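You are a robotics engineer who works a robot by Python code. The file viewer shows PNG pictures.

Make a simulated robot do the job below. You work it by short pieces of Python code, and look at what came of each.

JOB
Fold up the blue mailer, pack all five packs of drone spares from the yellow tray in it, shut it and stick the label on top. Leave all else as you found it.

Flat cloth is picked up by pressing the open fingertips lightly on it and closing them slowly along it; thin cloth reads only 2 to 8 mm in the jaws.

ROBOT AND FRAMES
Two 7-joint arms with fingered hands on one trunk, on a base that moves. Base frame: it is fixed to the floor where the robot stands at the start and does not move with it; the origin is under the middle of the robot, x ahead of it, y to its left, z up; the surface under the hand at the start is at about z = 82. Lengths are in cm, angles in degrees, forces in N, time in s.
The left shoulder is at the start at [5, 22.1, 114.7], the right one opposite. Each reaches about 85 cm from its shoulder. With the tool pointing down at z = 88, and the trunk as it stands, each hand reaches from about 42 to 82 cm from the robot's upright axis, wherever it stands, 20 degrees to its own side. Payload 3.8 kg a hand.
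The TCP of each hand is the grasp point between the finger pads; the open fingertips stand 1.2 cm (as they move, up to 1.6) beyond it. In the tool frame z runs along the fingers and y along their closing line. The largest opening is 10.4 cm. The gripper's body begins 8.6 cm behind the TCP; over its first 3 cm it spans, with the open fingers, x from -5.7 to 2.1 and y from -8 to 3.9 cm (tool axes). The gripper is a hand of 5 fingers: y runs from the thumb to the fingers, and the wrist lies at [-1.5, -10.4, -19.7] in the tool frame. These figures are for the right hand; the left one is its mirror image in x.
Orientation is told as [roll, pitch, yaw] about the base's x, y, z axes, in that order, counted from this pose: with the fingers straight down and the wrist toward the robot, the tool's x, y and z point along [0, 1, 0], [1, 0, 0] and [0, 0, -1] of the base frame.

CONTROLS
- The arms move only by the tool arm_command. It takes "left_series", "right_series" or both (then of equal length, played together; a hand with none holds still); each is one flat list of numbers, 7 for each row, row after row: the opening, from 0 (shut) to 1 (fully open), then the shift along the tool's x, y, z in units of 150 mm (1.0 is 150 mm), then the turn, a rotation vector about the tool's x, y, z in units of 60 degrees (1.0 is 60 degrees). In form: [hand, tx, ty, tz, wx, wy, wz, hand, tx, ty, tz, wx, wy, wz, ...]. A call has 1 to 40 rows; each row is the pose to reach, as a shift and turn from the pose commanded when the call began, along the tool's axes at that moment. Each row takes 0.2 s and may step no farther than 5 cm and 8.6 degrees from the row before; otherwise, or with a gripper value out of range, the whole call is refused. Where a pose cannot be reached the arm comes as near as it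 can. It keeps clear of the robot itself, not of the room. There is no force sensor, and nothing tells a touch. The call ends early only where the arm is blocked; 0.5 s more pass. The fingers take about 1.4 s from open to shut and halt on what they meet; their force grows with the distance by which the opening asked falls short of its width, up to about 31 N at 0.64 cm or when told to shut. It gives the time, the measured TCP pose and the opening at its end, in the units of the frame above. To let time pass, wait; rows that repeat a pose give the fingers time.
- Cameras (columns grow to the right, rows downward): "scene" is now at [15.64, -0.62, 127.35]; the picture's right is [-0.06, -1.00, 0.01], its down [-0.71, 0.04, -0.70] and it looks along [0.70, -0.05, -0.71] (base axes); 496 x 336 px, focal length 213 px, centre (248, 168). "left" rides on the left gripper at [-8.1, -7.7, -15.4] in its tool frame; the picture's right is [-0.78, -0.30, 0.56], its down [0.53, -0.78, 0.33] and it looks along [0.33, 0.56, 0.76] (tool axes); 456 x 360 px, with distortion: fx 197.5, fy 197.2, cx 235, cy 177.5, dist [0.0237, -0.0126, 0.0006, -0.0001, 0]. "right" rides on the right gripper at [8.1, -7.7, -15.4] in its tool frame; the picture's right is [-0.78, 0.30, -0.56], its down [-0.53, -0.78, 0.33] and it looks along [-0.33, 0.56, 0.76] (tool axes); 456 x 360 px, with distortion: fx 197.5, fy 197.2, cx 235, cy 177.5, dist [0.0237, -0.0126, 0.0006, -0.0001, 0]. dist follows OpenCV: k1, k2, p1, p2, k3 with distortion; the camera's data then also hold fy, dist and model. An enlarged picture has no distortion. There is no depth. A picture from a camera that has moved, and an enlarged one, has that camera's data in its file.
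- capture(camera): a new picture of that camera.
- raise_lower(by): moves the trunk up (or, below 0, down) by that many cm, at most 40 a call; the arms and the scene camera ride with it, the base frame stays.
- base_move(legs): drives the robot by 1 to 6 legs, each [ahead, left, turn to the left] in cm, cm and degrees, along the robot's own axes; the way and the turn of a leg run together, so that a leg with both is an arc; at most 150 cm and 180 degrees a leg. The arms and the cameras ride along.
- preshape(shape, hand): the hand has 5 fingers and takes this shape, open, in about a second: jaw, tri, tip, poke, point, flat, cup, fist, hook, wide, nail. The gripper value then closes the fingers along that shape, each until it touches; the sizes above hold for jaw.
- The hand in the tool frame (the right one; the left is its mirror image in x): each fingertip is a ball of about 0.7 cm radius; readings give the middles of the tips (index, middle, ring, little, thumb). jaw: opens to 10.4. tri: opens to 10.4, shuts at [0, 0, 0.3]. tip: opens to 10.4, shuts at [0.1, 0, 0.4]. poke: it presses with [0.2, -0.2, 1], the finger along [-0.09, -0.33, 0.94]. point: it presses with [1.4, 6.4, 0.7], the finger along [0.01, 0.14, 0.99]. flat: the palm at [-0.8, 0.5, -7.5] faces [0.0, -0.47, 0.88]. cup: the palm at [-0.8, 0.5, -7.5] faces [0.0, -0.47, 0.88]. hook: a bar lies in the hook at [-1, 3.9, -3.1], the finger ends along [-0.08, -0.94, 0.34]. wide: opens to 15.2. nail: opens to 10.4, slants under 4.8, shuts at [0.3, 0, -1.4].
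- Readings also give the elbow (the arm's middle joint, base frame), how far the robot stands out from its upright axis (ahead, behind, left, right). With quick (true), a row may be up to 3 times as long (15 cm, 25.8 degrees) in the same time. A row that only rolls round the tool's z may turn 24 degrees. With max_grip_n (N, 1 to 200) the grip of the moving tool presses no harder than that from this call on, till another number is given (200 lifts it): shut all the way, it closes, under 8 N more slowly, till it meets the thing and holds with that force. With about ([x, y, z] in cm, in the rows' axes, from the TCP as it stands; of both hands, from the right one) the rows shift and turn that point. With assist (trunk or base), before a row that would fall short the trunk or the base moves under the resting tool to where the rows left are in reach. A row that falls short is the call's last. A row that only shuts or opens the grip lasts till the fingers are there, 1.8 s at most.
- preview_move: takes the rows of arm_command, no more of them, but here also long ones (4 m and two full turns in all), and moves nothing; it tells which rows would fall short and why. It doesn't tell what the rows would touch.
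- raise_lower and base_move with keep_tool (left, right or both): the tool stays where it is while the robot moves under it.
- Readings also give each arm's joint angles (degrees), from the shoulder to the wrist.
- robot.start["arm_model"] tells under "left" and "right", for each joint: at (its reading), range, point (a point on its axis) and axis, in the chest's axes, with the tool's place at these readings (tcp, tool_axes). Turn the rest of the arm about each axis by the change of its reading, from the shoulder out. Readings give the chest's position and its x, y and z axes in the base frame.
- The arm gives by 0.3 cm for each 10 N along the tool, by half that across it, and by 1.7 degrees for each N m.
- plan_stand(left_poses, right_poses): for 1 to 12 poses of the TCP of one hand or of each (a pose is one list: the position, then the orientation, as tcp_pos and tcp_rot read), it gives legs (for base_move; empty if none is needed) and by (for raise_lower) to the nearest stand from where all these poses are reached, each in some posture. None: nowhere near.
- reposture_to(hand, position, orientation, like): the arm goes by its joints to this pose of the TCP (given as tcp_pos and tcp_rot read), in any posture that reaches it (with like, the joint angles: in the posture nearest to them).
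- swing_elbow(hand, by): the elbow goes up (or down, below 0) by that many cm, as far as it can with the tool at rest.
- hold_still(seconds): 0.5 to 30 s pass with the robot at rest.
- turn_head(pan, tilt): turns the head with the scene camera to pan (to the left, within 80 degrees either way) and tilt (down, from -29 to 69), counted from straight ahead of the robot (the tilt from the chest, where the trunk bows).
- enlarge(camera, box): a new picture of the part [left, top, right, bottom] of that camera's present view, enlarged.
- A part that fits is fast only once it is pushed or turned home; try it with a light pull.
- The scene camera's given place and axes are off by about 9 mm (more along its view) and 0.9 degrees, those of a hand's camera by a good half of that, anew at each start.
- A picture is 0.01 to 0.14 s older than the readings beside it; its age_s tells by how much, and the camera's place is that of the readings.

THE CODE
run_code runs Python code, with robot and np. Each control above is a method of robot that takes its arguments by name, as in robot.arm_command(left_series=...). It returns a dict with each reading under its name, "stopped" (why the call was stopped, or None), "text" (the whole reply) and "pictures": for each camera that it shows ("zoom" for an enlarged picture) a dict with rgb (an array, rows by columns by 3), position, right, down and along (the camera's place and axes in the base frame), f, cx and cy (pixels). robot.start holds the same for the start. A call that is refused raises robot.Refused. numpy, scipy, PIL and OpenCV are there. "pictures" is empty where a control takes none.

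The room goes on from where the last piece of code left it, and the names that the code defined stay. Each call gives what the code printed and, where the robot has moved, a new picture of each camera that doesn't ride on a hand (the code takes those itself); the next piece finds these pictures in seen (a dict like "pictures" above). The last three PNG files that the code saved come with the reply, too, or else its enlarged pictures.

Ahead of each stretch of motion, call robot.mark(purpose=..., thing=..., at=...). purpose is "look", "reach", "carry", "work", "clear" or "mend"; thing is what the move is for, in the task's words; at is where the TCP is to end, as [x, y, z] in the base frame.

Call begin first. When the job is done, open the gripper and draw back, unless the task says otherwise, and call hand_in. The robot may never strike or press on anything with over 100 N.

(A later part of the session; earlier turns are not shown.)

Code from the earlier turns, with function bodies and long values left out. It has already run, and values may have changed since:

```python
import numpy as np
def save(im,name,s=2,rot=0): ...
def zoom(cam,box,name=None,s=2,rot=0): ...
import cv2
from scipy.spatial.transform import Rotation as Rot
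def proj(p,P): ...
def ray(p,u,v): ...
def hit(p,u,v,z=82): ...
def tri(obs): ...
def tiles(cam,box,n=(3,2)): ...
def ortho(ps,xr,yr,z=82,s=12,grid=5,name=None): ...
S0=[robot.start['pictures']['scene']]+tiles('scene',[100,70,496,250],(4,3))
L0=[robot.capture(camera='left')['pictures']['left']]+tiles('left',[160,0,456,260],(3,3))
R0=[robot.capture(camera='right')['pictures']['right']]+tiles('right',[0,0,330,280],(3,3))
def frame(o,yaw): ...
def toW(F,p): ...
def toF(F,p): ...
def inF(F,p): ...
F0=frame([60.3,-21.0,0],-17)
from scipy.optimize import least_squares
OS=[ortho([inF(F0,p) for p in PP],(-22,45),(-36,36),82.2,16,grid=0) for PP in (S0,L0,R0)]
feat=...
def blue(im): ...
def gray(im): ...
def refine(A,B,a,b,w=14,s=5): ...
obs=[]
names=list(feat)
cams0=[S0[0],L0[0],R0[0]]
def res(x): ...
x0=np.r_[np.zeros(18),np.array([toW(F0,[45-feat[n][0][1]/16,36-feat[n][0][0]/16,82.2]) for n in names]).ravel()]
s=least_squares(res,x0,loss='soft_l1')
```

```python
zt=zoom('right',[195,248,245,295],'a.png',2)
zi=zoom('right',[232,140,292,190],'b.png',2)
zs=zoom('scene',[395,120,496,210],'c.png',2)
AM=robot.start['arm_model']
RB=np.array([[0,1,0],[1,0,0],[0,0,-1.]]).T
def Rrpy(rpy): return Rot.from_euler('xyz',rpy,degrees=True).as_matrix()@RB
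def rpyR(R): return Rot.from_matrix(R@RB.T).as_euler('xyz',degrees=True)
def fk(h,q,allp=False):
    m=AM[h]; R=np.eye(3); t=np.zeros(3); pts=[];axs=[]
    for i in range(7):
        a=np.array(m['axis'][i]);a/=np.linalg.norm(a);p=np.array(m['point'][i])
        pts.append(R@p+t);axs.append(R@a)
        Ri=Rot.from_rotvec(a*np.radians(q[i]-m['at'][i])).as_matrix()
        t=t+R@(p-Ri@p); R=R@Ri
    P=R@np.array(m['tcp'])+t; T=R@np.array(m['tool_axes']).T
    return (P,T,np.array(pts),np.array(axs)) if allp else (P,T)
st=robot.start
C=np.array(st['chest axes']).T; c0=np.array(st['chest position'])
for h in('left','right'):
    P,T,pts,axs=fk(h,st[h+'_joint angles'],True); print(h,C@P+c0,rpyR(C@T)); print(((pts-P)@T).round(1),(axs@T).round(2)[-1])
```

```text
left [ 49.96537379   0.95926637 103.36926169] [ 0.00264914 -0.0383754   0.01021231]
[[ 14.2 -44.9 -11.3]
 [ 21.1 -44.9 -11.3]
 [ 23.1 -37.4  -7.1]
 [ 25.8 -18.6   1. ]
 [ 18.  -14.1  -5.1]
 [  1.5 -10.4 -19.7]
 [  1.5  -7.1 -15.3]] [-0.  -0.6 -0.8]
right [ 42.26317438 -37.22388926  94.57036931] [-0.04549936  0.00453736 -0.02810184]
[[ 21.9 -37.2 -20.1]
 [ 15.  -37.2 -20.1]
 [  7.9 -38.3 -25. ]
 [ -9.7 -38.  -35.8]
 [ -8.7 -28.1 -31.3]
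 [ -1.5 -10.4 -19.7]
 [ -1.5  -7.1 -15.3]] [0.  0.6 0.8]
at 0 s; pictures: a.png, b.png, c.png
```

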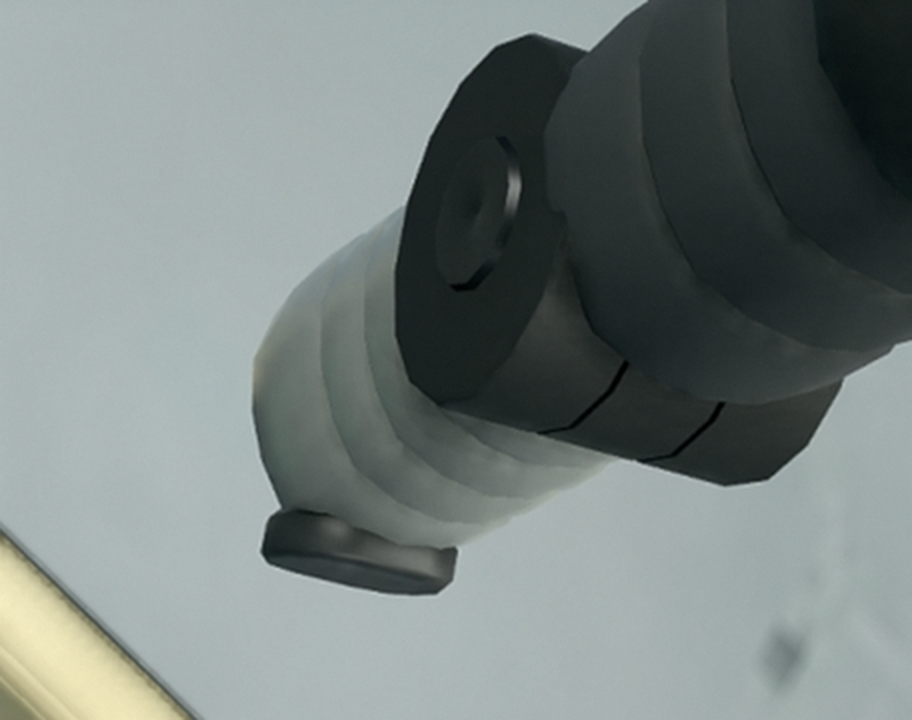

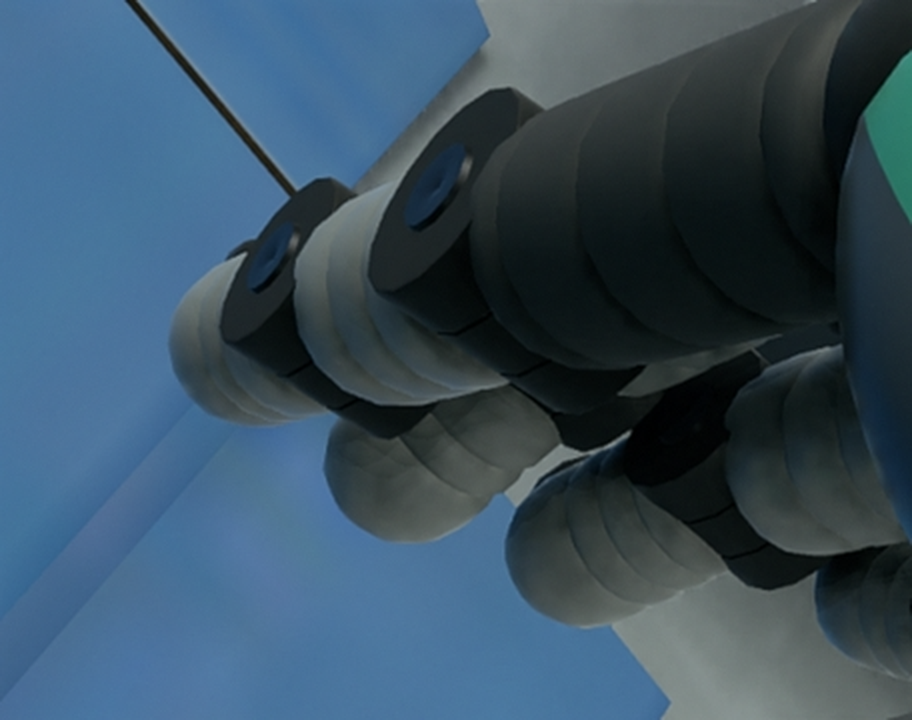

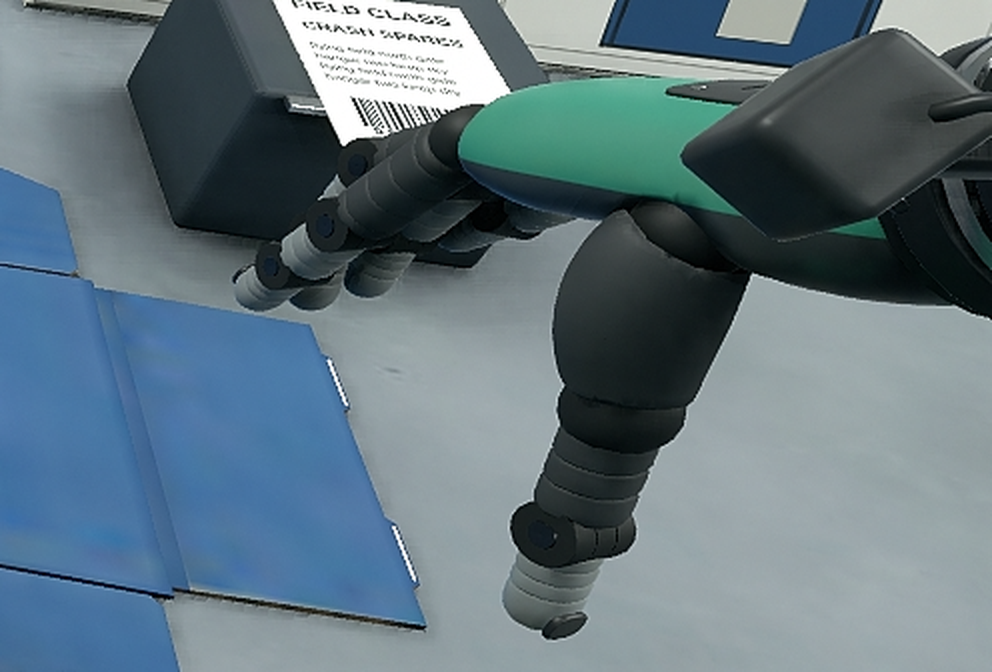

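```python
BA=s.x[:18].reshape(3,6).copy()
def corr0(p,c):
    q=dict(p); q['position']=p['position']+BA[c,:3]; Rr=Rot.from_rotvec(BA[c,3:])
    for k in('right','down','along'): q[k]=Rr.apply(p[k])
    return q
Pt=np.array(st['right_tcp_pos']);Tt=Rrpy(st['right_tcp_rot'])
for n,a,b in [('DIP',(zi,270,257),(272,266)),('PIP',(zi,437,186),(326,225)),('tIP',(zt,478,213),(541,536)),('tnail',(zt,360,555),(565,626))]:
    X,e=tri([(corr0(a[0],2),a[1]/2,a[2]/2),(corr0(zs,0),b[0]/2,b[1]/2)]); print(n,((X-Pt)@Tt).round(2),np.round(e,2))
for n,b,x in [('tipI',(258,288),0.55),('tipT',(545,598),0),('nailT',(565,626),0),('MCP',(455,135),1.2),('tMCP',(622,420),0),('tbase',(665,235),0)]:
    p=corr0(zs,0);o=(p['position']-Pt)@Tt;d=ray(p,b[0]/2,b[1]/2)@Tt; print(n,(o+d*(x-o[0])/d[0]).round(2))
print('legs',[toF(F0,hit(S0[0],u,v,0)).round(0) for u,v in [(160,260),(173,262),(410,322)]])
robot.mark(purpose='look',thing='room for the base at the table',at=st['right_tcp_pos'])
r=robot.turn_head(pan=-10,tilt=69); print(r['text'])
S1=r['pictures']['scene'] if r['pictures'] else robot.capture(camera='scene')['pictures']['scene']
save(S1['rgb'],'a.png')
```

```text
DIP [ 1.65  5.22 -1.56] [0.02 0.02]
PIP [ 1.83  4.39 -3.88] [0.01 0.01]
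tIP [ 1.11 -5.08 -2.04] [0.02 0.02]
tnail [ 0.03 -6.37  0.02] [0.02 0.02]
tipI [0.55 6.19 0.27]
tipT [ 0.   -5.58 -0.04]
nailT [ 0.   -6.37  0.03]
MCP [ 1.2   3.39 -7.77]
tMCP [ 0.   -3.81 -4.79]
tbase [ 0.   -1.55 -8.65]
legs [array([-13.,  67.,   0.]), array([-12.,  59.,   0.]), array([-11., -68.,   0.])]
t: 1.4
left_tcp_pos: [49.94, 1.01, 103.34]
left_tcp_rot: [-0.1, 0.1, 0.0]
left_grip_width: 10.34
left_shape: jaw
left_fingertips: [[-0.63, 5.9, 0.32], [1.17, 5.93, 0.41], [2.83, 5.98, 0.02], [4.28, 5.69, -1.9], [-0.04, -5.96, 0.16]]
left_joint angles: [69.0, 13.3, -46.1, 110.0, 28.9, -115.2, 54.6]
left_elbow: [31.1, 26.59, 102.59]
right_tcp_pos: [42.26, -37.12, 94.53]
right_tcp_rot: [0.0, 0.0, 0.0]
right_grip_width: 10.36
right_shape: jaw
right_fingertips: [[0.54, 5.8, 0.3], [-1.06, 5.91, 0.28], [-2.76, 5.92, 0.03], [-4.3, 5.68, -1.96], [-0.02, -5.91, 0.16]]
right_joint angles: [20.4, 125.0, -29.0, 130.6, 80.2, -27.1, 45.1]
right_elbow: [4.2, -46.91, 130.17]
trunk travel left (down, up): [-22.5, 23.1]
robot x, y, heading: [0.26, 0.02, 0.1]
stands out: [57.6, 31.6, 33.3, 54.4]
chest position: [1.15, -0.04, 115.17]
chest axes: [[0.99, 0.0, -0.141], [0.0, 1.0, 0.0001], [0.141, -0.0001, 0.99]]
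head pan, tilt: [-9.9, 68.8]
at 1 s; pictures: scene, a.png
```

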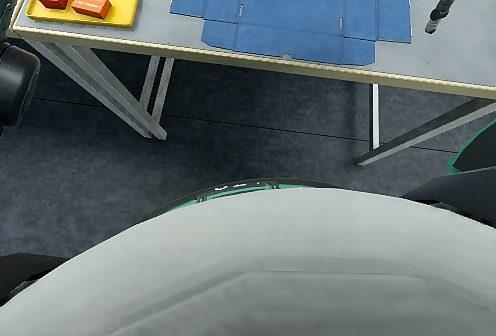

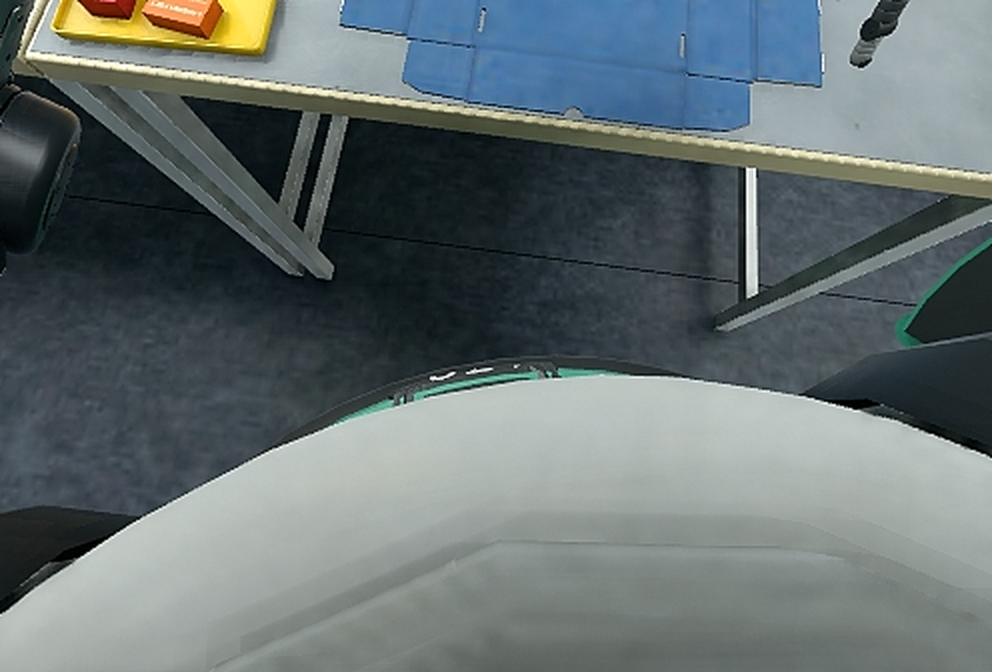

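```python
def Rx(a): return Rot.from_euler('x',a,degrees=True).as_matrix()
def Ry(a): return Rot.from_euler('y',a,degrees=True).as_matrix()
def Rz(a): return Rot.from_euler('z',a,degrees=True).as_matrix()
def ori(yaw=0,tilt=0,roll=0): return Rz(yaw)@Rx(roll)@Ry(-tilt)@RB
_AX={h:np.array(AM[h]['axis'])/np.linalg.norm(AM[h]['axis'],axis=1)[:,None] for h in AM}
_PT={h:np.array(AM[h]['point']) for h in AM}
def _rod(a,t):
    K=np.array([[0,-a[2],a[1]],[a[2],0,-a[0]],[-a[1],a[0],0]]); return np.eye(3)+np.sin(t)*K+(1-np.cos(t))*K@K
def fk(h,q,allp=False):
    m=AM[h]; R=np.eye(3); t=np.zeros(3); pts=[];axs=[]
    for i in range(7):
        a=_AX[h][i];p=_PT[h][i]
        pts.append(R@p+t);axs.append(R@a)
        Ri=_rod(a,np.radians(q[i]-m['at'][i])); t=t+R@(p-Ri@p); R=R@Ri
    P=R@np.array(m['tcp'])+t; T=R@np.array(m['tool_axes']).T
    return (P,T,np.array(pts),np.array(axs)) if allp else (P,T)
def ik(h,P,T,q0,it=60,center=0.15):
    lim=np.array(AM[h]['range']); q=np.array(q0,float); mid=lim.mean(1); half=(lim[:,1]-lim[:,0])/2
    for k in range(it):
        p,t,pts,axs=fk(h,q,True)
        e=np.r_[(P-p)/20,Rot.from_matrix(T@t.T).as_rotvec()]
        J=np.vstack([np.cross(axs,p-pts).T/20,axs.T])
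        Ji=J.T@np.linalg.inv(J@J.T+1e-3*np.eye(6)); dq=Ji@e
        u=(q-mid)/half
        if k<it-8: dq+=(np.eye(7)-Ji@J)@(-center*u**5*3)
        n=np.abs(dq).max()
        if n>0.3:dq*=0.3/n
        q=np.clip(q+np.degrees(dq),lim[:,0],lim[:,1])
    p,t,pts,_=fk(h,q,True)
    err=np.linalg.norm(P-p)+np.degrees(Rot.from_matrix(T@t.T).magnitude())/3
    return q,err,np.minimum(q-lim[:,0],lim[:,1]-q).min(),pts
rng=np.random.default_rng(0)
def ikbest(h,Pb,Tb,dist,dy=0,dz=0,n=6):
    # box-frame pose; robot square to the box, its axis dist before the box centre
    Cc=Ry(8.1); cc=np.array([-dist+0.9,dy,115.17-82.2+dz])
    P=Cc.T@(np.array(Pb)-cc);T=Cc.T@Tb; lim=np.array(AM[h]['range']); out=[]
    for k in range(n):
        q0=np.array([30,60,-40,90,0,0,0])+rng.normal(size=7)*[20,20,30,10,70,40,80]
        q,e,m,pts=ik(h,P,T,np.clip(q0,lim[:,0],lim[:,1]),40); out.append((e>0.3,-m if e<=.3 else e,q,e,m,Cc@pts[3]+cc))
    out.sort(key=lambda o:o[:2]); o=out[0]
    return 'err %.1f margin %.0f q %s elbow %s'%(o[3],o[4],o[2].round(0),o[5].round(0))
def palmup(yaw,a): # fingers point along yaw, a degrees below level, backs of the fingers down
    return Rz(yaw+180)@Ry(90-a)@RB
tests=[('right','front scoop',(-15,-4,2),ori(0,30)),('right','front scoop45',(-15,-4,2),ori(45,30)),('left','hold',(0,6,1),ori(-70,10)),('left','hold45',(0,6,1),ori(-45,10)),
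('left','lid thumb',(24,17,2),ori(-75,30)),('left','lid thumb60',(24,17,2),ori(-55,30)),('left','lid palmup',(24,16,5),palmup(-70,30)),('left','side scoop',(0,27,2),ori(-90,30)),('left','side pinch',(0,12,3),ori(-90,0)),('left','side pinch10',(0,12,3),ori(-90,15)),('left','tray',(15,45,3),ori(0,0))]
for d in(56,50,45):
    print('dist',d)
    for h,n,P,T in tests: print('  ',n,ikbest(h,P,T,d))
```

```text
dist 56
   front scoop err 0.0 margin 11 q [ 20.  34. -63. 133. -37. -81.  69.] elbow [-44. -36.   7.]
   front scoop45 err 0.0 margin 11 q [ 43.  65. -72. 133.  -2. -26.  60.] elbow [-42. -47.  21.]
   hold err 0.0 margin 59 q [ 59.  36. -56.  85.  87. -55. -40.] elbow [-31.  37.  18.]
   hold45 err 0.0 margin 46 q [ 38.  27. -34.  98.  47. -62. -10.] elbow [-36.  34.  11.]
   lid thumb err 13.4 margin 7 q [  93.   20. -130.   27. -157.  -58. -108.] elbow [-23.  30.  28.]
   lid thumb60 err 7.2 margin 2 q [  81.    7.   19.    4. -125.   60.   87.] elbow [-23.  27.  26.]
   lid palmup err 8.4 margin 0 q [ 82.  -4.  41.  22. 164.  85. -81.] elbow [-22.  22.  27.]
   side scoop err 0.0 margin 27 q [ 77.  42. -85.  37. -25.  88.  71.] elbow [-29.  40.  24.]
   side pinch err 0.0 margin 50 q [ 85.  39. -86.  72. -65.  65. 114.] elbow [-27.  38.  27.]
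   side pinch10 err 0.0 margin 55 q [ 85.  42. -92.  69. -42.  60.  97.] elbow [-28.  39.  27.]
   tray err 0.0 margin 26 q [ 80.  36. -57.  28.  73. -51. -15.] elbow [-27.  37.  26.]
dist 50
   front scoop err 0.0 margin 5 q [  -5.   27.  -55.  139.  127.   73. -121.] elbow [-50. -33.   6.]
   front scoop45 err 0.0 margin 2 q [  67.   70. -106.  142.  153.   34.  -94.] elbow [-35. -48.  25.]
   hold err 0.0 margin 43 q [ 47.  41. -48. 101.  79. -57. -33.] elbow [-29.  40.  15.]
   hold45 err 0.0 margin 31 q [ 36.  39. -41. 113.  46. -58.   3.] elbow [-32.  39.  12.]
   lid thumb err 7.6 margin 0 q [ 82.  12. -94.   2. -12.  78.  76.] elbow [-17.  25.  24.]
   lid thumb60 err 1.3 margin 0 q [ 81.  11. -88.   2. -16.  60.  83.] elbow [-17.  25.  24.]
   lid palmup err 2.2 margin 4 q [ 87.   3.  10.   6.  13. -79. 103.] elbow [-16.  24.  30.]
   side scoop err 0.0 margin 38 q [ 77.  60. -90.  65. -22.  77.  72.] elbow [-29.  46.  26.]
   side pinch err 0.0 margin 51 q [ 88.  49. -92.  91. -65.  57. 121.] elbow [-24.  42.  29.]
   side pinch10 err 0.0 margin 56 q [ 70.  52. -73.  88. -58.  59. 108.] elbow [-27.  43.  24.]
   tray err 0.0 margin 60 q [ 75.  57. -70.  62.  77. -48.   4.] elbow [-28.  45.  26.]
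dist 45
   front scoop err 0.0 margin 1 q [-16.  28. -58. 143. -65. -71.  61.] elbow [-50. -34.   7.]
   front scoop45 err 5.7 margin 0 q [ 24.  73. -71. 144. -28. -33.  72.] elbow [-36. -49.  22.]
   hold err 0.0 margin 32 q [ 36.  43. -40. 112.  72. -60. -28.] elbow [-28.  41.  13.]
   hold45 err 0.0 margin 21 q [ 58.  57. -73. 123.  43. -44.  28.] elbow [-25.  45.  21.]
   lid thumb err 2.7 margin 5 q [  82.   15. -105.    7.   -2.   77.   75.] elbow [-13.  27.  24.]
   lid thumb60 err 0.0 margin 48 q [ 56.  26. -30.  50. 101. -55. -73.] elbow [-18.  34.  16.]
   lid palmup err 0.0 margin 43 q [ 87.  28. -83.  45. -79.  71. -57.] elbow [-13.  33.  28.]
   side scoop err 0.0 margin 43 q [ 70.  70. -85.  80. -24.  72.  73.] elbow [-29.  49.  27.]
   side pinch err 0.0 margin 40 q [ 90.  56. -97. 104. -68.  53. 126.] elbow [-22.  45.  30.]
   side pinch10 err 0.0 margin 43 q [ 66.  60. -72. 101. -60.  55. 112.] elbow [-25.  46.  24.]
   tray err 0.0 margin 66 q [ 67.  68. -65.  78.  73. -47.  11.] elbow [-28.  48.  27.]
at 1 s; pictures: none, as the robot has not moved
```

```python
from scipy.spatial.transform import Slerp
ZT=82.25
B=frame(list(toW(F0,[-1.07,-0.25,0])[:2])+[ZT],-17.3)
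TB=frame(B['o'],B['yaw'])   # fixed table frame
cmd={h:[np.array(st[h+'_tcp_pos']),Rrpy(st[h+'_tcp_rot']),1.0] for h in('left','right')}
cmd['left'][1]=Rrpy([0,0,0])
last=dict(st)
def W(F,p,R,g,v=None): return (toW(F,p),F['R']@R,g,v)
def ang(A,Bm): return np.degrees(Rot.from_matrix(A.T@Bm).magnitude())
def traj(h,wps,v=4.0,w=7.5,start=None):
    P,R,g=start or cmd[h]; out=[]
    for wp in wps:
        P1,R1,g1=wp[:3]; vv=wp[3] if len(wp)>3 and wp[3] else v
        n=max(1,int(np.ceil(max(np.linalg.norm(P1-P)/vv,ang(R,R1)/w)-1e-6)))
        rv=Rot.from_matrix(R.T@R1).as_rotvec()
        for k in range(1,n+1):
            t=k/n; out.append((P+(P1-P)*t,R@Rot.from_rotvec(rv*t).as_matrix(),g+(g1-g)*t))
        P,R,g=np.array(P1),R1,g1
    return out
def flow(h,wps,v=4.0,w=7.5,blend=0.35,start=None,n=None):
    """one smooth stroke through via poses (corners rounded), eased at both ends"""
    s0=start or cmd[h]; d=[tuple(s0[:3])]+traj(h,[x[:3] for x in wps],0.25,0.5,start)
    Ps=np.array([x[0] for x in d]);G=np.array([x[2] for x in d]);Q=Rot.from_matrix([x[1] for x in d]).as_quat()
    for i in range(1,len(Q)):
        if Q[i]@Q[i-1]<0:Q[i]*=-1
    A=np.c_[Ps,Q,G]; k=max(1,min(int(blend*40),len(A)//3))
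    Ap=np.r_[2*A[0]-A[k:0:-1],A,2*A[-1]-A[-2:-k-2:-1]]
    ker=np.ones(2*k+1)/(2*k+1); A=np.stack([np.convolve(Ap[:,j],ker,'valid') for j in range(8)],1)
    Rr=Rot.from_quat(A[:,3:7]); c=np.r_[0,np.cumsum(np.maximum(np.linalg.norm(np.diff(A[:,:3],axis=0),axis=1)/v,np.degrees((Rr[:-1].inv()*Rr[1:]).magnitude())/w)+1e-9)]
    N=max(n or 0,int(np.ceil(c[-1]+1.5)));e=min(1.5/N,0.5);t=np.arange(1,N+1)/N
    sfun=np.where(t<e,t*t/(2*e),np.where(t>1-e,1-e-(1-t)**2/(2*e),t-e/2))/(1-e)
    A2=np.stack([np.interp(sfun*c[-1],c,A[:,j]) for j in range(8)],1)
    return [(a[:3],Rot.from_quat(a[3:7]).as_matrix(),float(np.clip(a[7],0,1))) for a in A2]
def rows(h,tr):
    P0,R0_,_=cmd[h]; o=[]
    for P,R,g in tr: o+=[float(np.clip(g,0,1))]+list(R0_.T@(P-P0)/15)+list(np.degrees(Rot.from_matrix(R0_.T@R).as_rotvec())/60)
    return [float(x) for x in o]
def meas(h,r=None):
    r=r or last; return np.array(r[h+'_tcp_pos']),Rrpy(r[h+'_tcp_rot'])
def tips(h,F=None,r=None):
    r=r or last; P,R=meas(h,r); X=P+np.array(r[h+'_fingertips'])@R.T
    return toF(F,X) if F else X
def report(F=None):
    F=F or B
    for h in('left','right'):
        P,R=meas(h); print(h,'tcp',toF(F,P).round(2),'off',((P-cmd[h][0])@F['R']).round(2),'%.1fdeg'%ang(R,cmd[h][1]),'w',last[h+'_grip_width'],'q',np.round(last[h+'_joint angles']).astype(int).tolist())
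def sync(h):
    cmd[h][0],cmd[h][1]=meas(h)
def upd(r):
    last.update({k:v for k,v in r.items() if k!='pictures'}); return r
def pad(L,Rr):
    n=max(len(L or []),len(Rr or []))
    return [None if not t else list(t)+[t[-1]]*(n-len(t)) for t in(L,Rr)],n
def go(L=None,R=None,quiet=False,**kw):
    (L,R),n=pad(L,R); nch=int(np.ceil(n/40)); sz=int(np.ceil(n/nch))
    for i in range(0,n,sz):
        a={h+'_series':rows(h,t[i:i+sz]) for h,t in(('left',L),('right',R)) if t}
        r=upd(robot.arm_command(**a,**kw))
        for h,t in(('left',L),('right',R)):
            if t: cmd[h]=list(t[min(i+sz,n)-1])
        extra=[l for l in r['text'].split('\n') if not any(l.startswith(k) for k in('t:','left_','right_','trunk','robot x','stands','chest','head'))]
        if extra: print('TEXT',extra)
        if r['stopped']:
            print('STOPPED',r['stopped']); report(); return False
    if not quiet: report()
    return True
def prev(L=None,R=None):
    (L,R),n=pad(L,R); k=int(np.ceil(n/40)); idx=list(range(n-1,-1,-k))[::-1]
    a={h+'_series':rows(h,[t[i] for i in idx]) for h,t in(('left',L),('right',R)) if t}
    r=robot.preview_move(**a); print('PREVIEW',n,'rows:',r['text'][:900]); return r
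def mark(p,thing,tr): robot.mark(purpose=p,thing=thing,at=[float(x) for x in np.round(tr[-1][0],1)])
TR=flow('right',[W(B,(-4,-12,11),ori(45,0),0.6),W(B,(1.5,0,4),ori(60,0),0.3)])
TL=flow('left',[W(B,(-25,12,10),ori(-15,30),0.6),W(B,(-24,7,1.0),ori(-25,52),0.4)],n=len(TR))
prev(TL,TR)
```

```text
PREVIEW 11 rows: every row is in reach
left fingertips at the last pose, as now bent (base frame): [[40.8, -10.2, 87.7], [42.0, -9.0, 87.7], [43.0, -7.6, 88.0], [42.7, -5.3, 89.0], [35.8, -4.8, 78.5]]
right fingertips at the last pose, as now bent (base frame): [[64.4, -17.0, 86.0], [65.7, -18.2, 85.9], [66.8, -19.5, 86.3], [67.7, -20.7, 88.2], [56.2, -25.4, 86.1]]
at 1 s; pictures: scene
```

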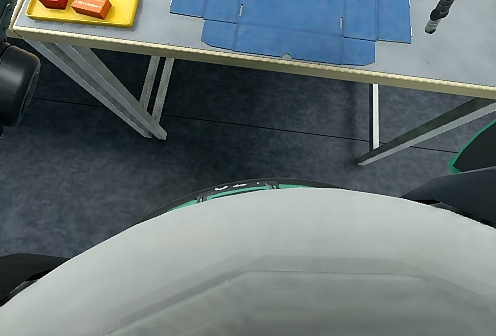

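```python
S1t=[S1]+tiles('scene',[150,0,430,80],(3,1)); rS1=dict(last)
mark('reach','blue mailer: base and front wall',TR)
upd(robot.turn_head(pan=-18,tilt=40))
go(TL,TR)
def cap(c): return robot.capture(camera=c)['pictures'][c]
pl,pr,ps=cap('left'),cap('right'),cap('scene')
save(pl['rgb'],'a.png');save(pr['rgb'],'b.png')
print(last['left_fingertips'],last['right_fingertips'],last['chest position'])
```

```text
TEXT ["left joints allow a turn about the tool's z of: [170.0, -80.0]", "right joints allow a turn about the tool's z of: [10.0, -30.0]"]
left tcp [-24.01   7.07   0.99] off [-0.01  0.07 -0.01] 0.4deg w 3.85 q [14, 39, -62, 122, -66, -24, 89]
right tcp [ 1.49 -0.12  4.07] off [-0.01 -0.12  0.07] 0.2deg w 3.09 q [-63, 134, 46, 84, 126, -28, -27]
[[-0.58, 2.52, 0.38], [1.05, 2.67, 0.42], [2.69, 2.9, 0.04], [4.19, 3.62, -1.18], [0.02, -2.39, 0.27]] [[0.67, 2.22, 0.3], [-1.07, 2.27, 0.44], [-2.75, 2.28, 0.0], [-4.3, 2.51, -1.2], [0.02, -2.38, 0.26]] [1.16, -0.03, 115.16]
at 6 s; pictures: scene, a.png, b.png
```

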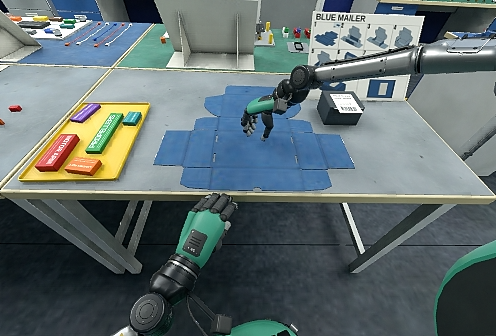

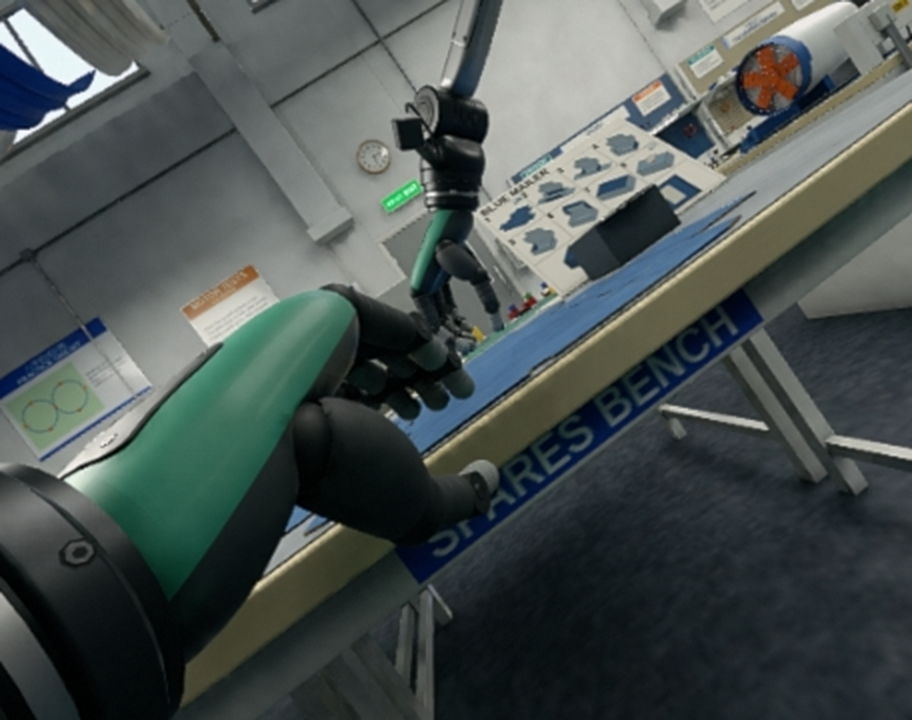

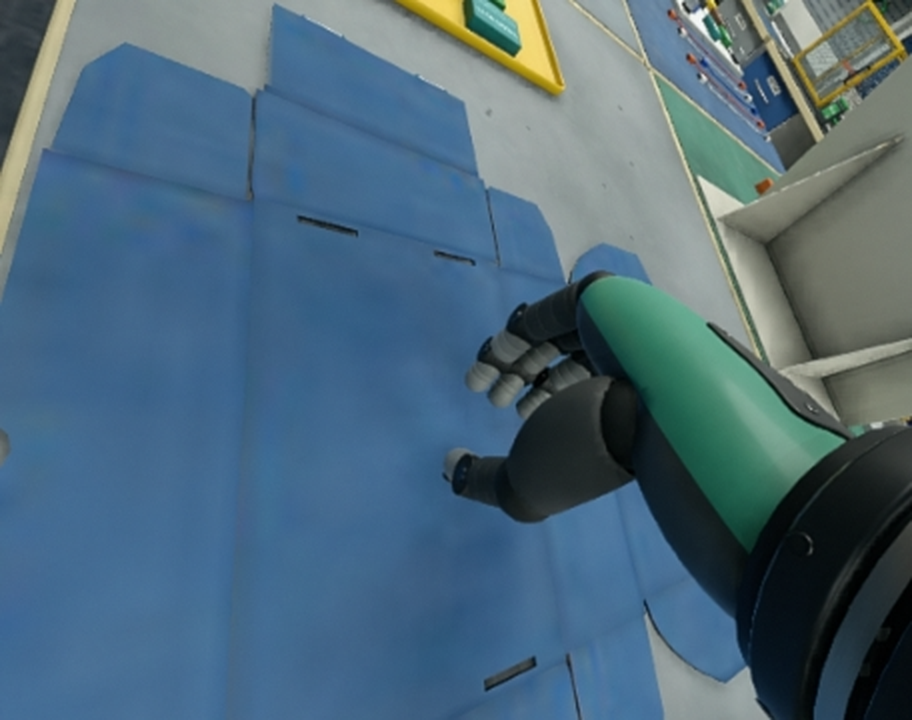

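```python
r2=dict(last)
S2=[ps]+tiles('scene',[10,75,400,205],(6,2)); R2=[pr]+tiles('right',[0,0,400,360],(3,3))
zl1=zoom('left',[250,130,330,195],'a.png',2,-30)
zl2=zoom('left',[310,85,390,150],'b.png',2,-30)
ortho([inF(B,p) for p in S2],(-22,45),(-50,65),0.2,10,name='c.png');
```

```text
at 6 s; pictures: a.png, b.png, c.png
```

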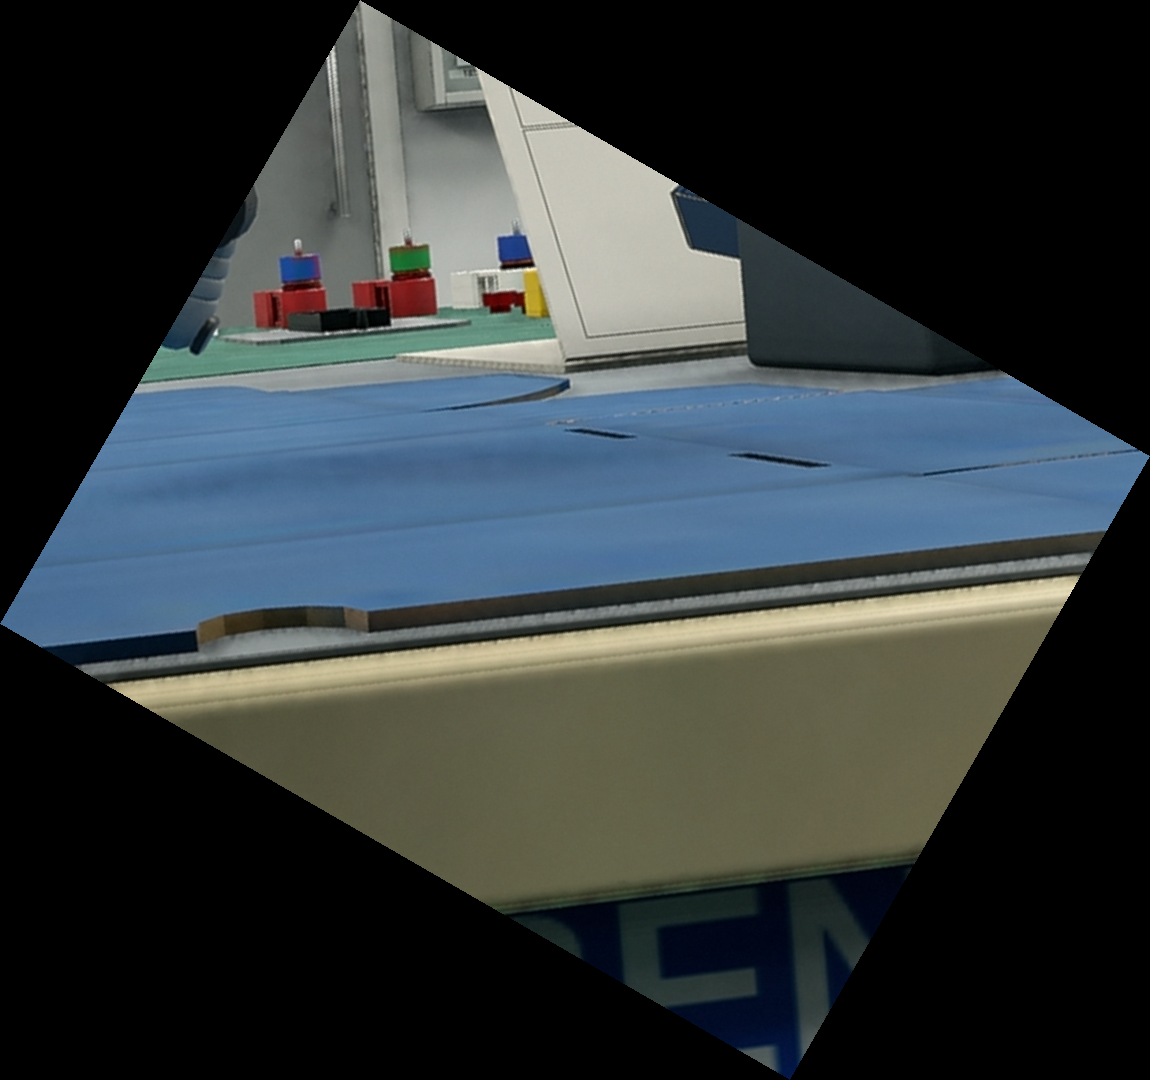

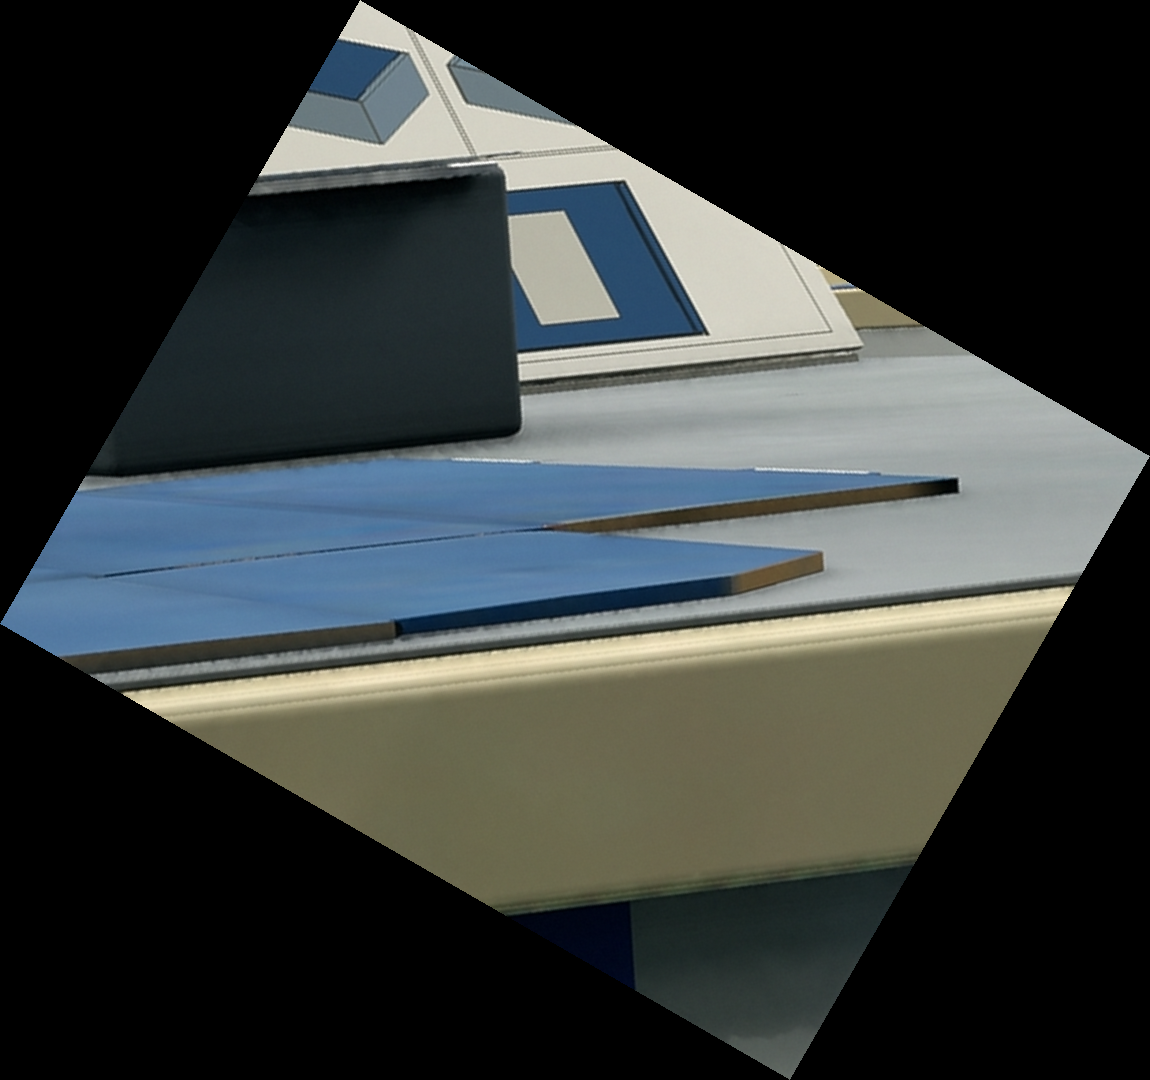

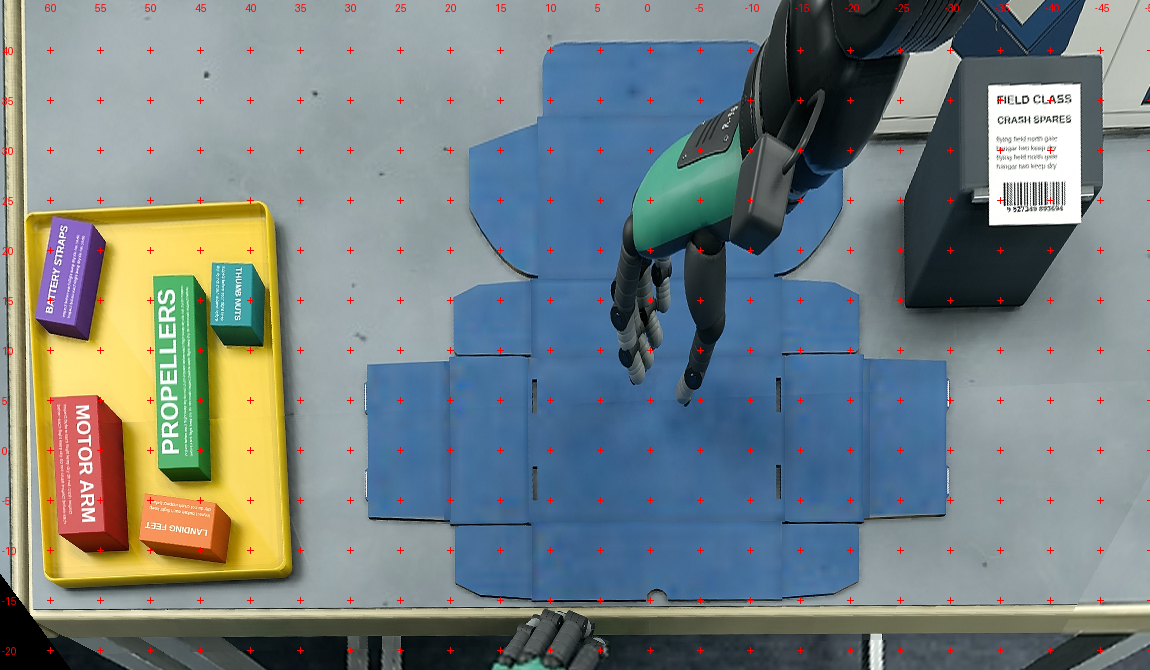

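```python
Xf={n:X for n,X in zip(names,s.x[18:].reshape(-1,3))}
CAL={c:np.zeros(6) for c in('scene','left','right')}
def camR(p): return np.stack([p['right'],p['down'],p['along']],1)
def orthoR(R):
    U,_,V=np.linalg.svd(R); return U@V
for c,i in(('scene',0),('left',1),('right',2)):
    Rm=orthoR(camR(cams0[i])); CAL[c]=np.r_[Rm.T@BA[i,:3],Rm.T@BA[i,3:]]
def fix(p,c,base=None,cal=None):
    Rm=orthoR(camR(base or p)); e=CAL[c] if cal is None else cal; q=dict(p); q['position']=p['position']+Rm@e[:3]; Rr=Rot.from_rotvec(Rm@e[3:])
    for k in('right','down','along'): q[k]=Rr.apply(p[k])
    return q
views={'S0':('scene',S0),'L0':('left',L0),'R0':('right',R0),'S1':('scene',S1t),'S2':('scene',S2),'R2':('right',R2)}
def patch(c,PP,X,half=1.4,sc=20):
    F=frame([X[0],X[1],0],B['yaw']); return ortho([inF(F,fix(p,c,PP[0])) for p in PP],(-half,half),(-half,half),X[2],sc,grid=0),F
OB=[]
for n,c,d in obs: OB.append((n,('S0','L0','R0')[c],d))
for vn in('S1','S2','R2'):
    c,PP=views[vn]
    for n,X in Xf.items():
        f=gray if n.startswith('dot') or n=='spot' else blue
        d0=[d for nn,v_,d in OB if nn==n and v_=='S0'][0]
        A,F=patch('scene',S0,X); Bi,_=patch(c,PP,X)
        if (Bi.sum(-1)==0).any(): continue
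        q,sc=refine(f(A),f(Bi),(28,28),(28,28),14,12)
        if sc<0.9: continue
        # point in S0 patch centre is X (to the BA's residual)
        Pq=toW(F,[-(q[1]-28)/20,-(q[0]-28)/20,X[2]]); pf=fix(PP[0],c); d=Pq-pf['position']; d/=np.linalg.norm(d)
        d=Rot.from_rotvec(orthoR(camR(PP[0]))@CAL[c][3:]).inv().apply(d)
        OB.append((n,vn,d)); print(vn,n,round(sc,2),np.round((np.array(q)-28)/20,2),end='; ')
# low left view: notch bottom (top face) and right front ear corner, picked in the rotated pictures
def unrot(u,v,p,size,rot,s=2):
    H,Wd=p['rgb'].shape[:2]; a=np.radians(rot); x,y=u-size[0]/2,v-size[1]/2
    return (x*np.cos(a)-y*np.sin(a))/s+Wd/2,(x*np.sin(a)+y*np.cos(a))/s+H/2
views['L2']=('left',[pl])
for n,p,u,v in[('earFR',zl2,822,551),('slotRF_b',zl1,818,464),('slotRB_b',zl1,626,436)]:
    OB.append((n,'L2',ray(p,*unrot(u,v,p,(1150,1080),-30))))
zf=zoom('right',[210,165,270,250],'a.png',2); zg=zoom('left',[205,160,265,250],'b.png',2)
```

```text
S1 slotLF_b 1.0 [0.15 0.48]; S1 slotRF_b 1.0 [0.05 0.48]; S1 notch 0.98 [0.08 0.42]; S1 dot3 0.98 [-0.07  0.47]; S1 dot4 0.95 [0.23 0.41]; S1 earFL 1.0 [0.2  0.44]; S1 earFR 1.0 [-0.    0.46]; S2 slotLB_b 1.0 [0.15 0.09]; S2 slotLF_b 1.0 [0.14 0.05]; S2 slotRB_b 0.99 [0.13 0.09]; S2 slotRF_b 0.99 [0.13 0.05]; S2 dot1 0.97 [0.15 0.07]; S2 dot2 0.99 [0.14 0.06]; S2 dot3 0.99 [0.14 0.07]; S2 dot4 0.93 [0.15 0.08]; S2 dot5 0.99 [0.14 0.07]; S2 spot 0.99 [0.14 0.09]; S2 lidL 1.0 [0.14 0.05]; S2 dustL1 1.0 [0.15 0.06]; S2 earBL 1.0 [0.15 0.07]; S2 earBR 1.0 [0.14 0.07]; S2 earFL 1.0 [0.15 0.06]; S2 earFR 1.0 [0.16 0.07]; S2 sideLB 0.99 [0.13 0.07]; S2 rollLB 1.0 [0.15 0.08]; S2 rollRB 1.0 [0.14 0.06]; S2 tuckL 1.0 [0.1  0.09]; S2 tuckR 0.96 [-0.41 -0.33]; R2 slotLB_b 0.98 [-0.17  0.22]; R2 slotLF_b 0.98 [-0.18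  0.17]; R2 dot2 0.94 [-0.12  0.45]; R2 dot5 0.99 [-0.08  0.33]; R2 dustL1 1.0 [-0.08  0.47]; R2 earBL 1.0 [-0.06  0.34]; R2 earFL 0.99 [-0.01  0.07]; R2 sideLB 0.99 [-0.08  0.3 ]; R2 rollLB 1.0 [0.01 0.3 ];
at 6 s; pictures: a.png, b.png
```

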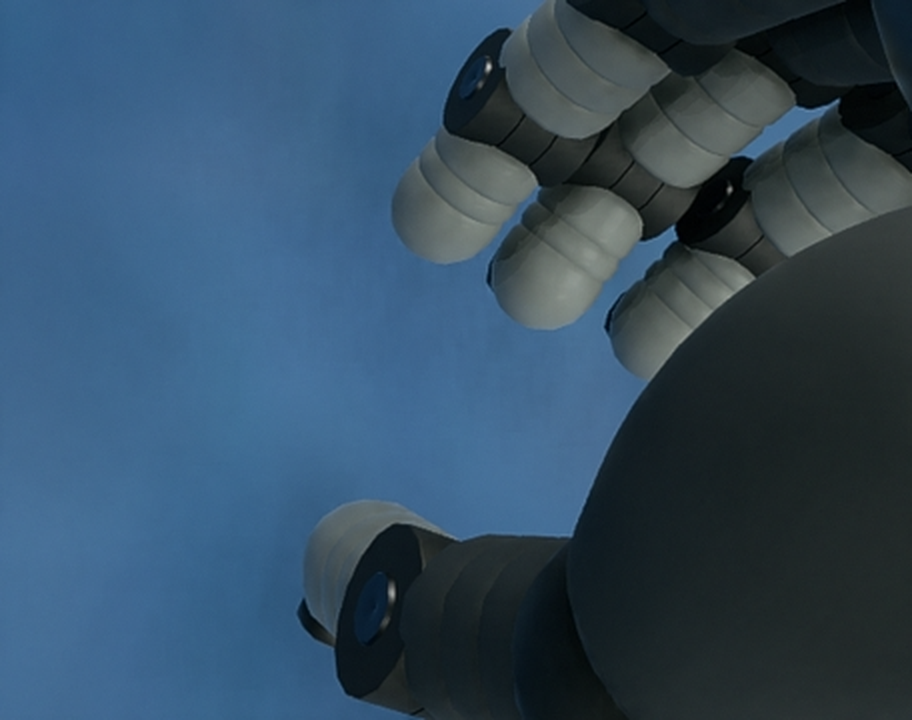

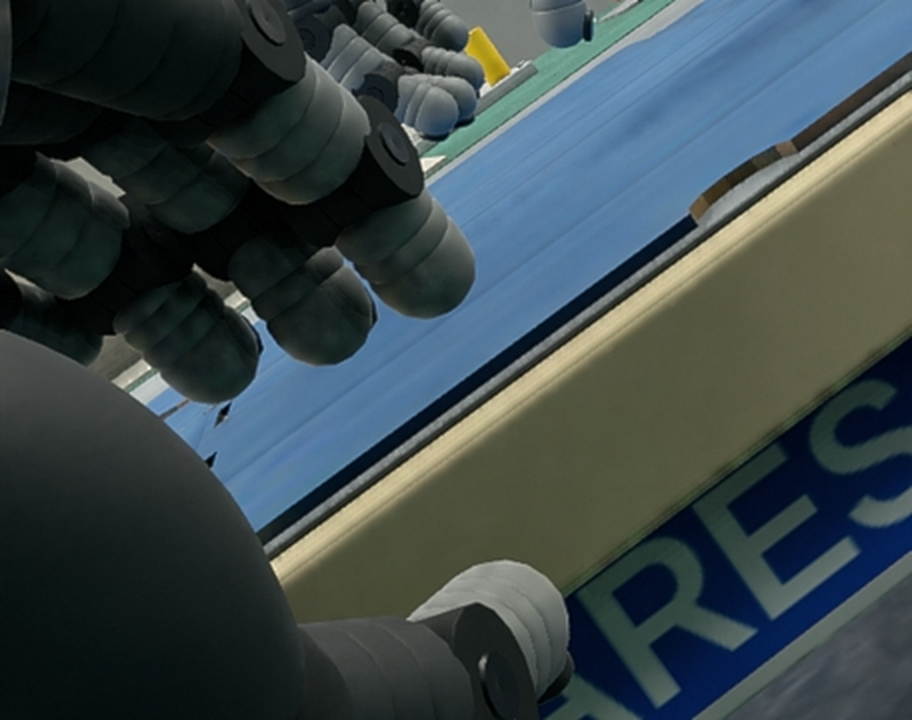

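```python
KN=[]  # known points: (view, ray, X)
tr_=tips('right',r=r2);tl_=tips('left',r=r2)
for vn,p,uv,X in[('R2',zf,(443,212),tr_[0]),('R2',zf,(545,278),tr_[1]),('R2',zf,(367,563),tr_[4]),('L2',zg,(422,265),tl_[0]),('L2',zg,(320,312),tl_[1]),('L2',zg,(207,350),tl_[2]),('L2',zg,(503,625),tl_[4]),('L2',zg,(558,22),tr_[4]),('L2',zg,(432,112),tr_[0])]:
    KN.append((vn,ray(p,uv[0]/2,uv[1]/2),X))
KN.append(('S0',ray(zs,258/2,288/2),tips('right',r=st)[0]));KN.append(('S0',ray(zs,545/2,598/2),tips('right',r=st)[4]))
def bundle():
    vns=list(views); cs=['scene','left','right']; nv=len(vns); nm=list(Xf)
    RM={v:orthoR(camR(views[v][1][0])) for v in vns}
    def res(x):
        Cm=x[:18].reshape(3,6);V=x[18:18+6*nv].reshape(nv,6);X=x[18+6*nv:].reshape(-1,3);r=[];po={}
        for i,v in enumerate(vns):
            e=Cm[cs.index(views[v][0])]+V[i]; po[v]=(views[v][1][0]['position']+RM[v]@e[:3],Rot.from_rotvec(RM[v]@e[3:]).as_matrix())
        for n,v,d in OB: r+=list(np.cross(X[nm.index(n)]-po[v][0],po[v][1]@d)/0.04)
        for v,d,Xk in KN: r+=list(np.cross(Xk-po[v][0],po[v][1]@d)/0.08)
        for c,k in enumerate((1,.55,.55)): r+=list(Cm[c,:3]/(0.55*k))+list(Cm[c,3:]/np.radians(0.55*k))
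        r+=list((V[:,:3]/0.04).ravel())+list((V[:,3:]/np.radians(0.1)).ravel())
        for pre in('dot','slot'):
            zs_=np.array([X[i,2] for i,n in enumerate(nm) if n.startswith(pre)]); r+=list((zs_-zs_.mean())/0.03)
        return np.array(r)
    x0=np.r_[np.concatenate([CAL[c] for c in cs]),np.zeros(6*nv),np.array([Xf[n] for n in nm]).ravel()]
    s_=least_squares(res,x0,loss='soft_l1',x_scale='jac')
    for i,c in enumerate(cs): CAL[c]=s_.x[6*i:6*i+6]; print(c,CAL[c][:3].round(2),np.degrees(CAL[c][3:]).round(2))
    for n,X in zip(nm,s_.x[18+6*nv:].reshape(-1,3)): Xf[n]=X
    print(s_.cost)
OB=[o for o in OB if not(o[0]=='tuckR' and o[1]=='S2')]
bundle()
for n in Xf: print(n,toF(B,Xf[n]).round(2),end='; ')
```

```text
scene [-0.82  0.4  -0.56] [-0.43  0.09  0.26]
left [ 0.24 -0.3  -0.16] [-0.3   0.27  0.06]
right [-0.16  0.33 -0.52] [-0.12 -0.51 -0.1 ]
24.59934317698458
slotLB_b [ 2.57 12.14  0.1 ]; slotLF_b [-6.05 12.15  0.1 ]; slotRB_b [  2.57 -12.15   0.1 ]; slotRF_b [ -6.03 -12.12   0.1 ]; notch [-15.05   0.09   0.14]; dot1 [40.12 10.48 -0.18]; dot2 [29.17 20.97 -0.18]; dot3 [-12.45 -32.89  -0.18]; dot4 [-16.    27.26  -0.2 ]; dot5 [10.48 29.47 -0.17]; spot [34.17  2.21  0.07]; lidL [3.187e+01 1.171e+01 3.000e-02]; lidR [ 32.05 -11.84  -0.07]; dustL1 [28.62 18.47  0.15]; dustR1 [ 28.68 -18.57   0.08]; earBL [14.03 20.1   0.12]; earBR [ 14.06 -20.2    0.07]; earFL [-14.33  20.12   0.19]; earFR [-14.3  -20.16   0.1 ]; sideLB [ 8.16 20.62  0.13]; rollLB [ 7.38 28.75  0.15]; rollLF [-7.67 28.81  0.11]; rollRB [  7.5  -28.86   0.04]; sideRF [ -8.31 -20.59   0.04]; tuckL [38.41 10.73  0.1 ]; tuckR [ 38.5  -10.83   0.06];
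at 6 s; pictures: none, as the robot has not moved
```

```python
ZT=82.07
B=frame(list(toW(B,[-0.08,0,0])[:2])+[ZT],-17.3); TB=frame(B['o'],B['yaw'])
T=traj('right',[W(B,(1.5,0,1.9),ori(60,0),0.3,1.5),W(B,(1.5,0,1.15),ori(60,0),0.3,0.4)])
mark('reach','blue mailer: base',T); go(R=T); print(tips('right',B).round(2))
T=flow('right',[W(B,(-2.5,0,1.15),ori(60,0),0.3)],v=1.2)
mark('work','blue mailer: slide the front wall over the table edge',T); go(R=T); print(tips('right',B).round(2))
def capf(c): return fix(cap(c),c)
def zoomf(c,box,name=None,s=2,rot=0):
    base=cap(c); return fix(zoom(c,box,name,s,rot),c,base)
def tilesf(c,box,n):
    base=cap(c); return [fix(p,c,base) for p in [base]+tiles(c,box,n)]
PS=tilesf('scene',[140,75,380,215],(3,2))
ortho([inF(B,p) for p in PS],(-26,42),(-36,36),0.25,14,name='a.png');save(cap('left')['rgb'],'b.png')
```

```text
TEXT ["right joints allow a turn about the tool's z of: [10.0, 0.0]"]
left tcp [-23.94   7.08   1.19] off [-0.02  0.08  0.01] 0.3deg w 4.22 q [14, 39, -62, 122, -66, -24, 89]
right tcp [ 1.5  -0.07  1.45] off [ 0.   -0.07  0.3 ] 0.2deg w 3.1 q [-67, 135, 47, 82, 126, -26, -29]
[[ 2.04  2.18  1.16]
 [ 3.57  1.35  1.01]
 [ 5.03  0.52  1.45]
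 [ 6.48 -0.06  2.65]
 [ 0.29 -2.12  1.19]]
TEXT ["right joints allow a turn about the tool's z of: [10.0, -40.0]"]
left tcp [-23.91   7.08   1.18] off [0.01 0.08 0.  ] 0.4deg w 4.22 q [14, 39, -62, 122, -66, -24, 89]
right tcp [-2.33  0.04  1.44] off [0.17 0.04 0.29] 0.1deg w 3.17 q [-58, 135, 37, 93, 123, -19, -21]
[[-1.8   2.3   1.14]
 [-0.23  1.37  1.01]
 [ 1.2   0.64  1.44]
 [ 2.65  0.06  2.64]
 [-3.53 -2.01  1.18]]
at 8 s; pictures: scene, a.png, b.png
```

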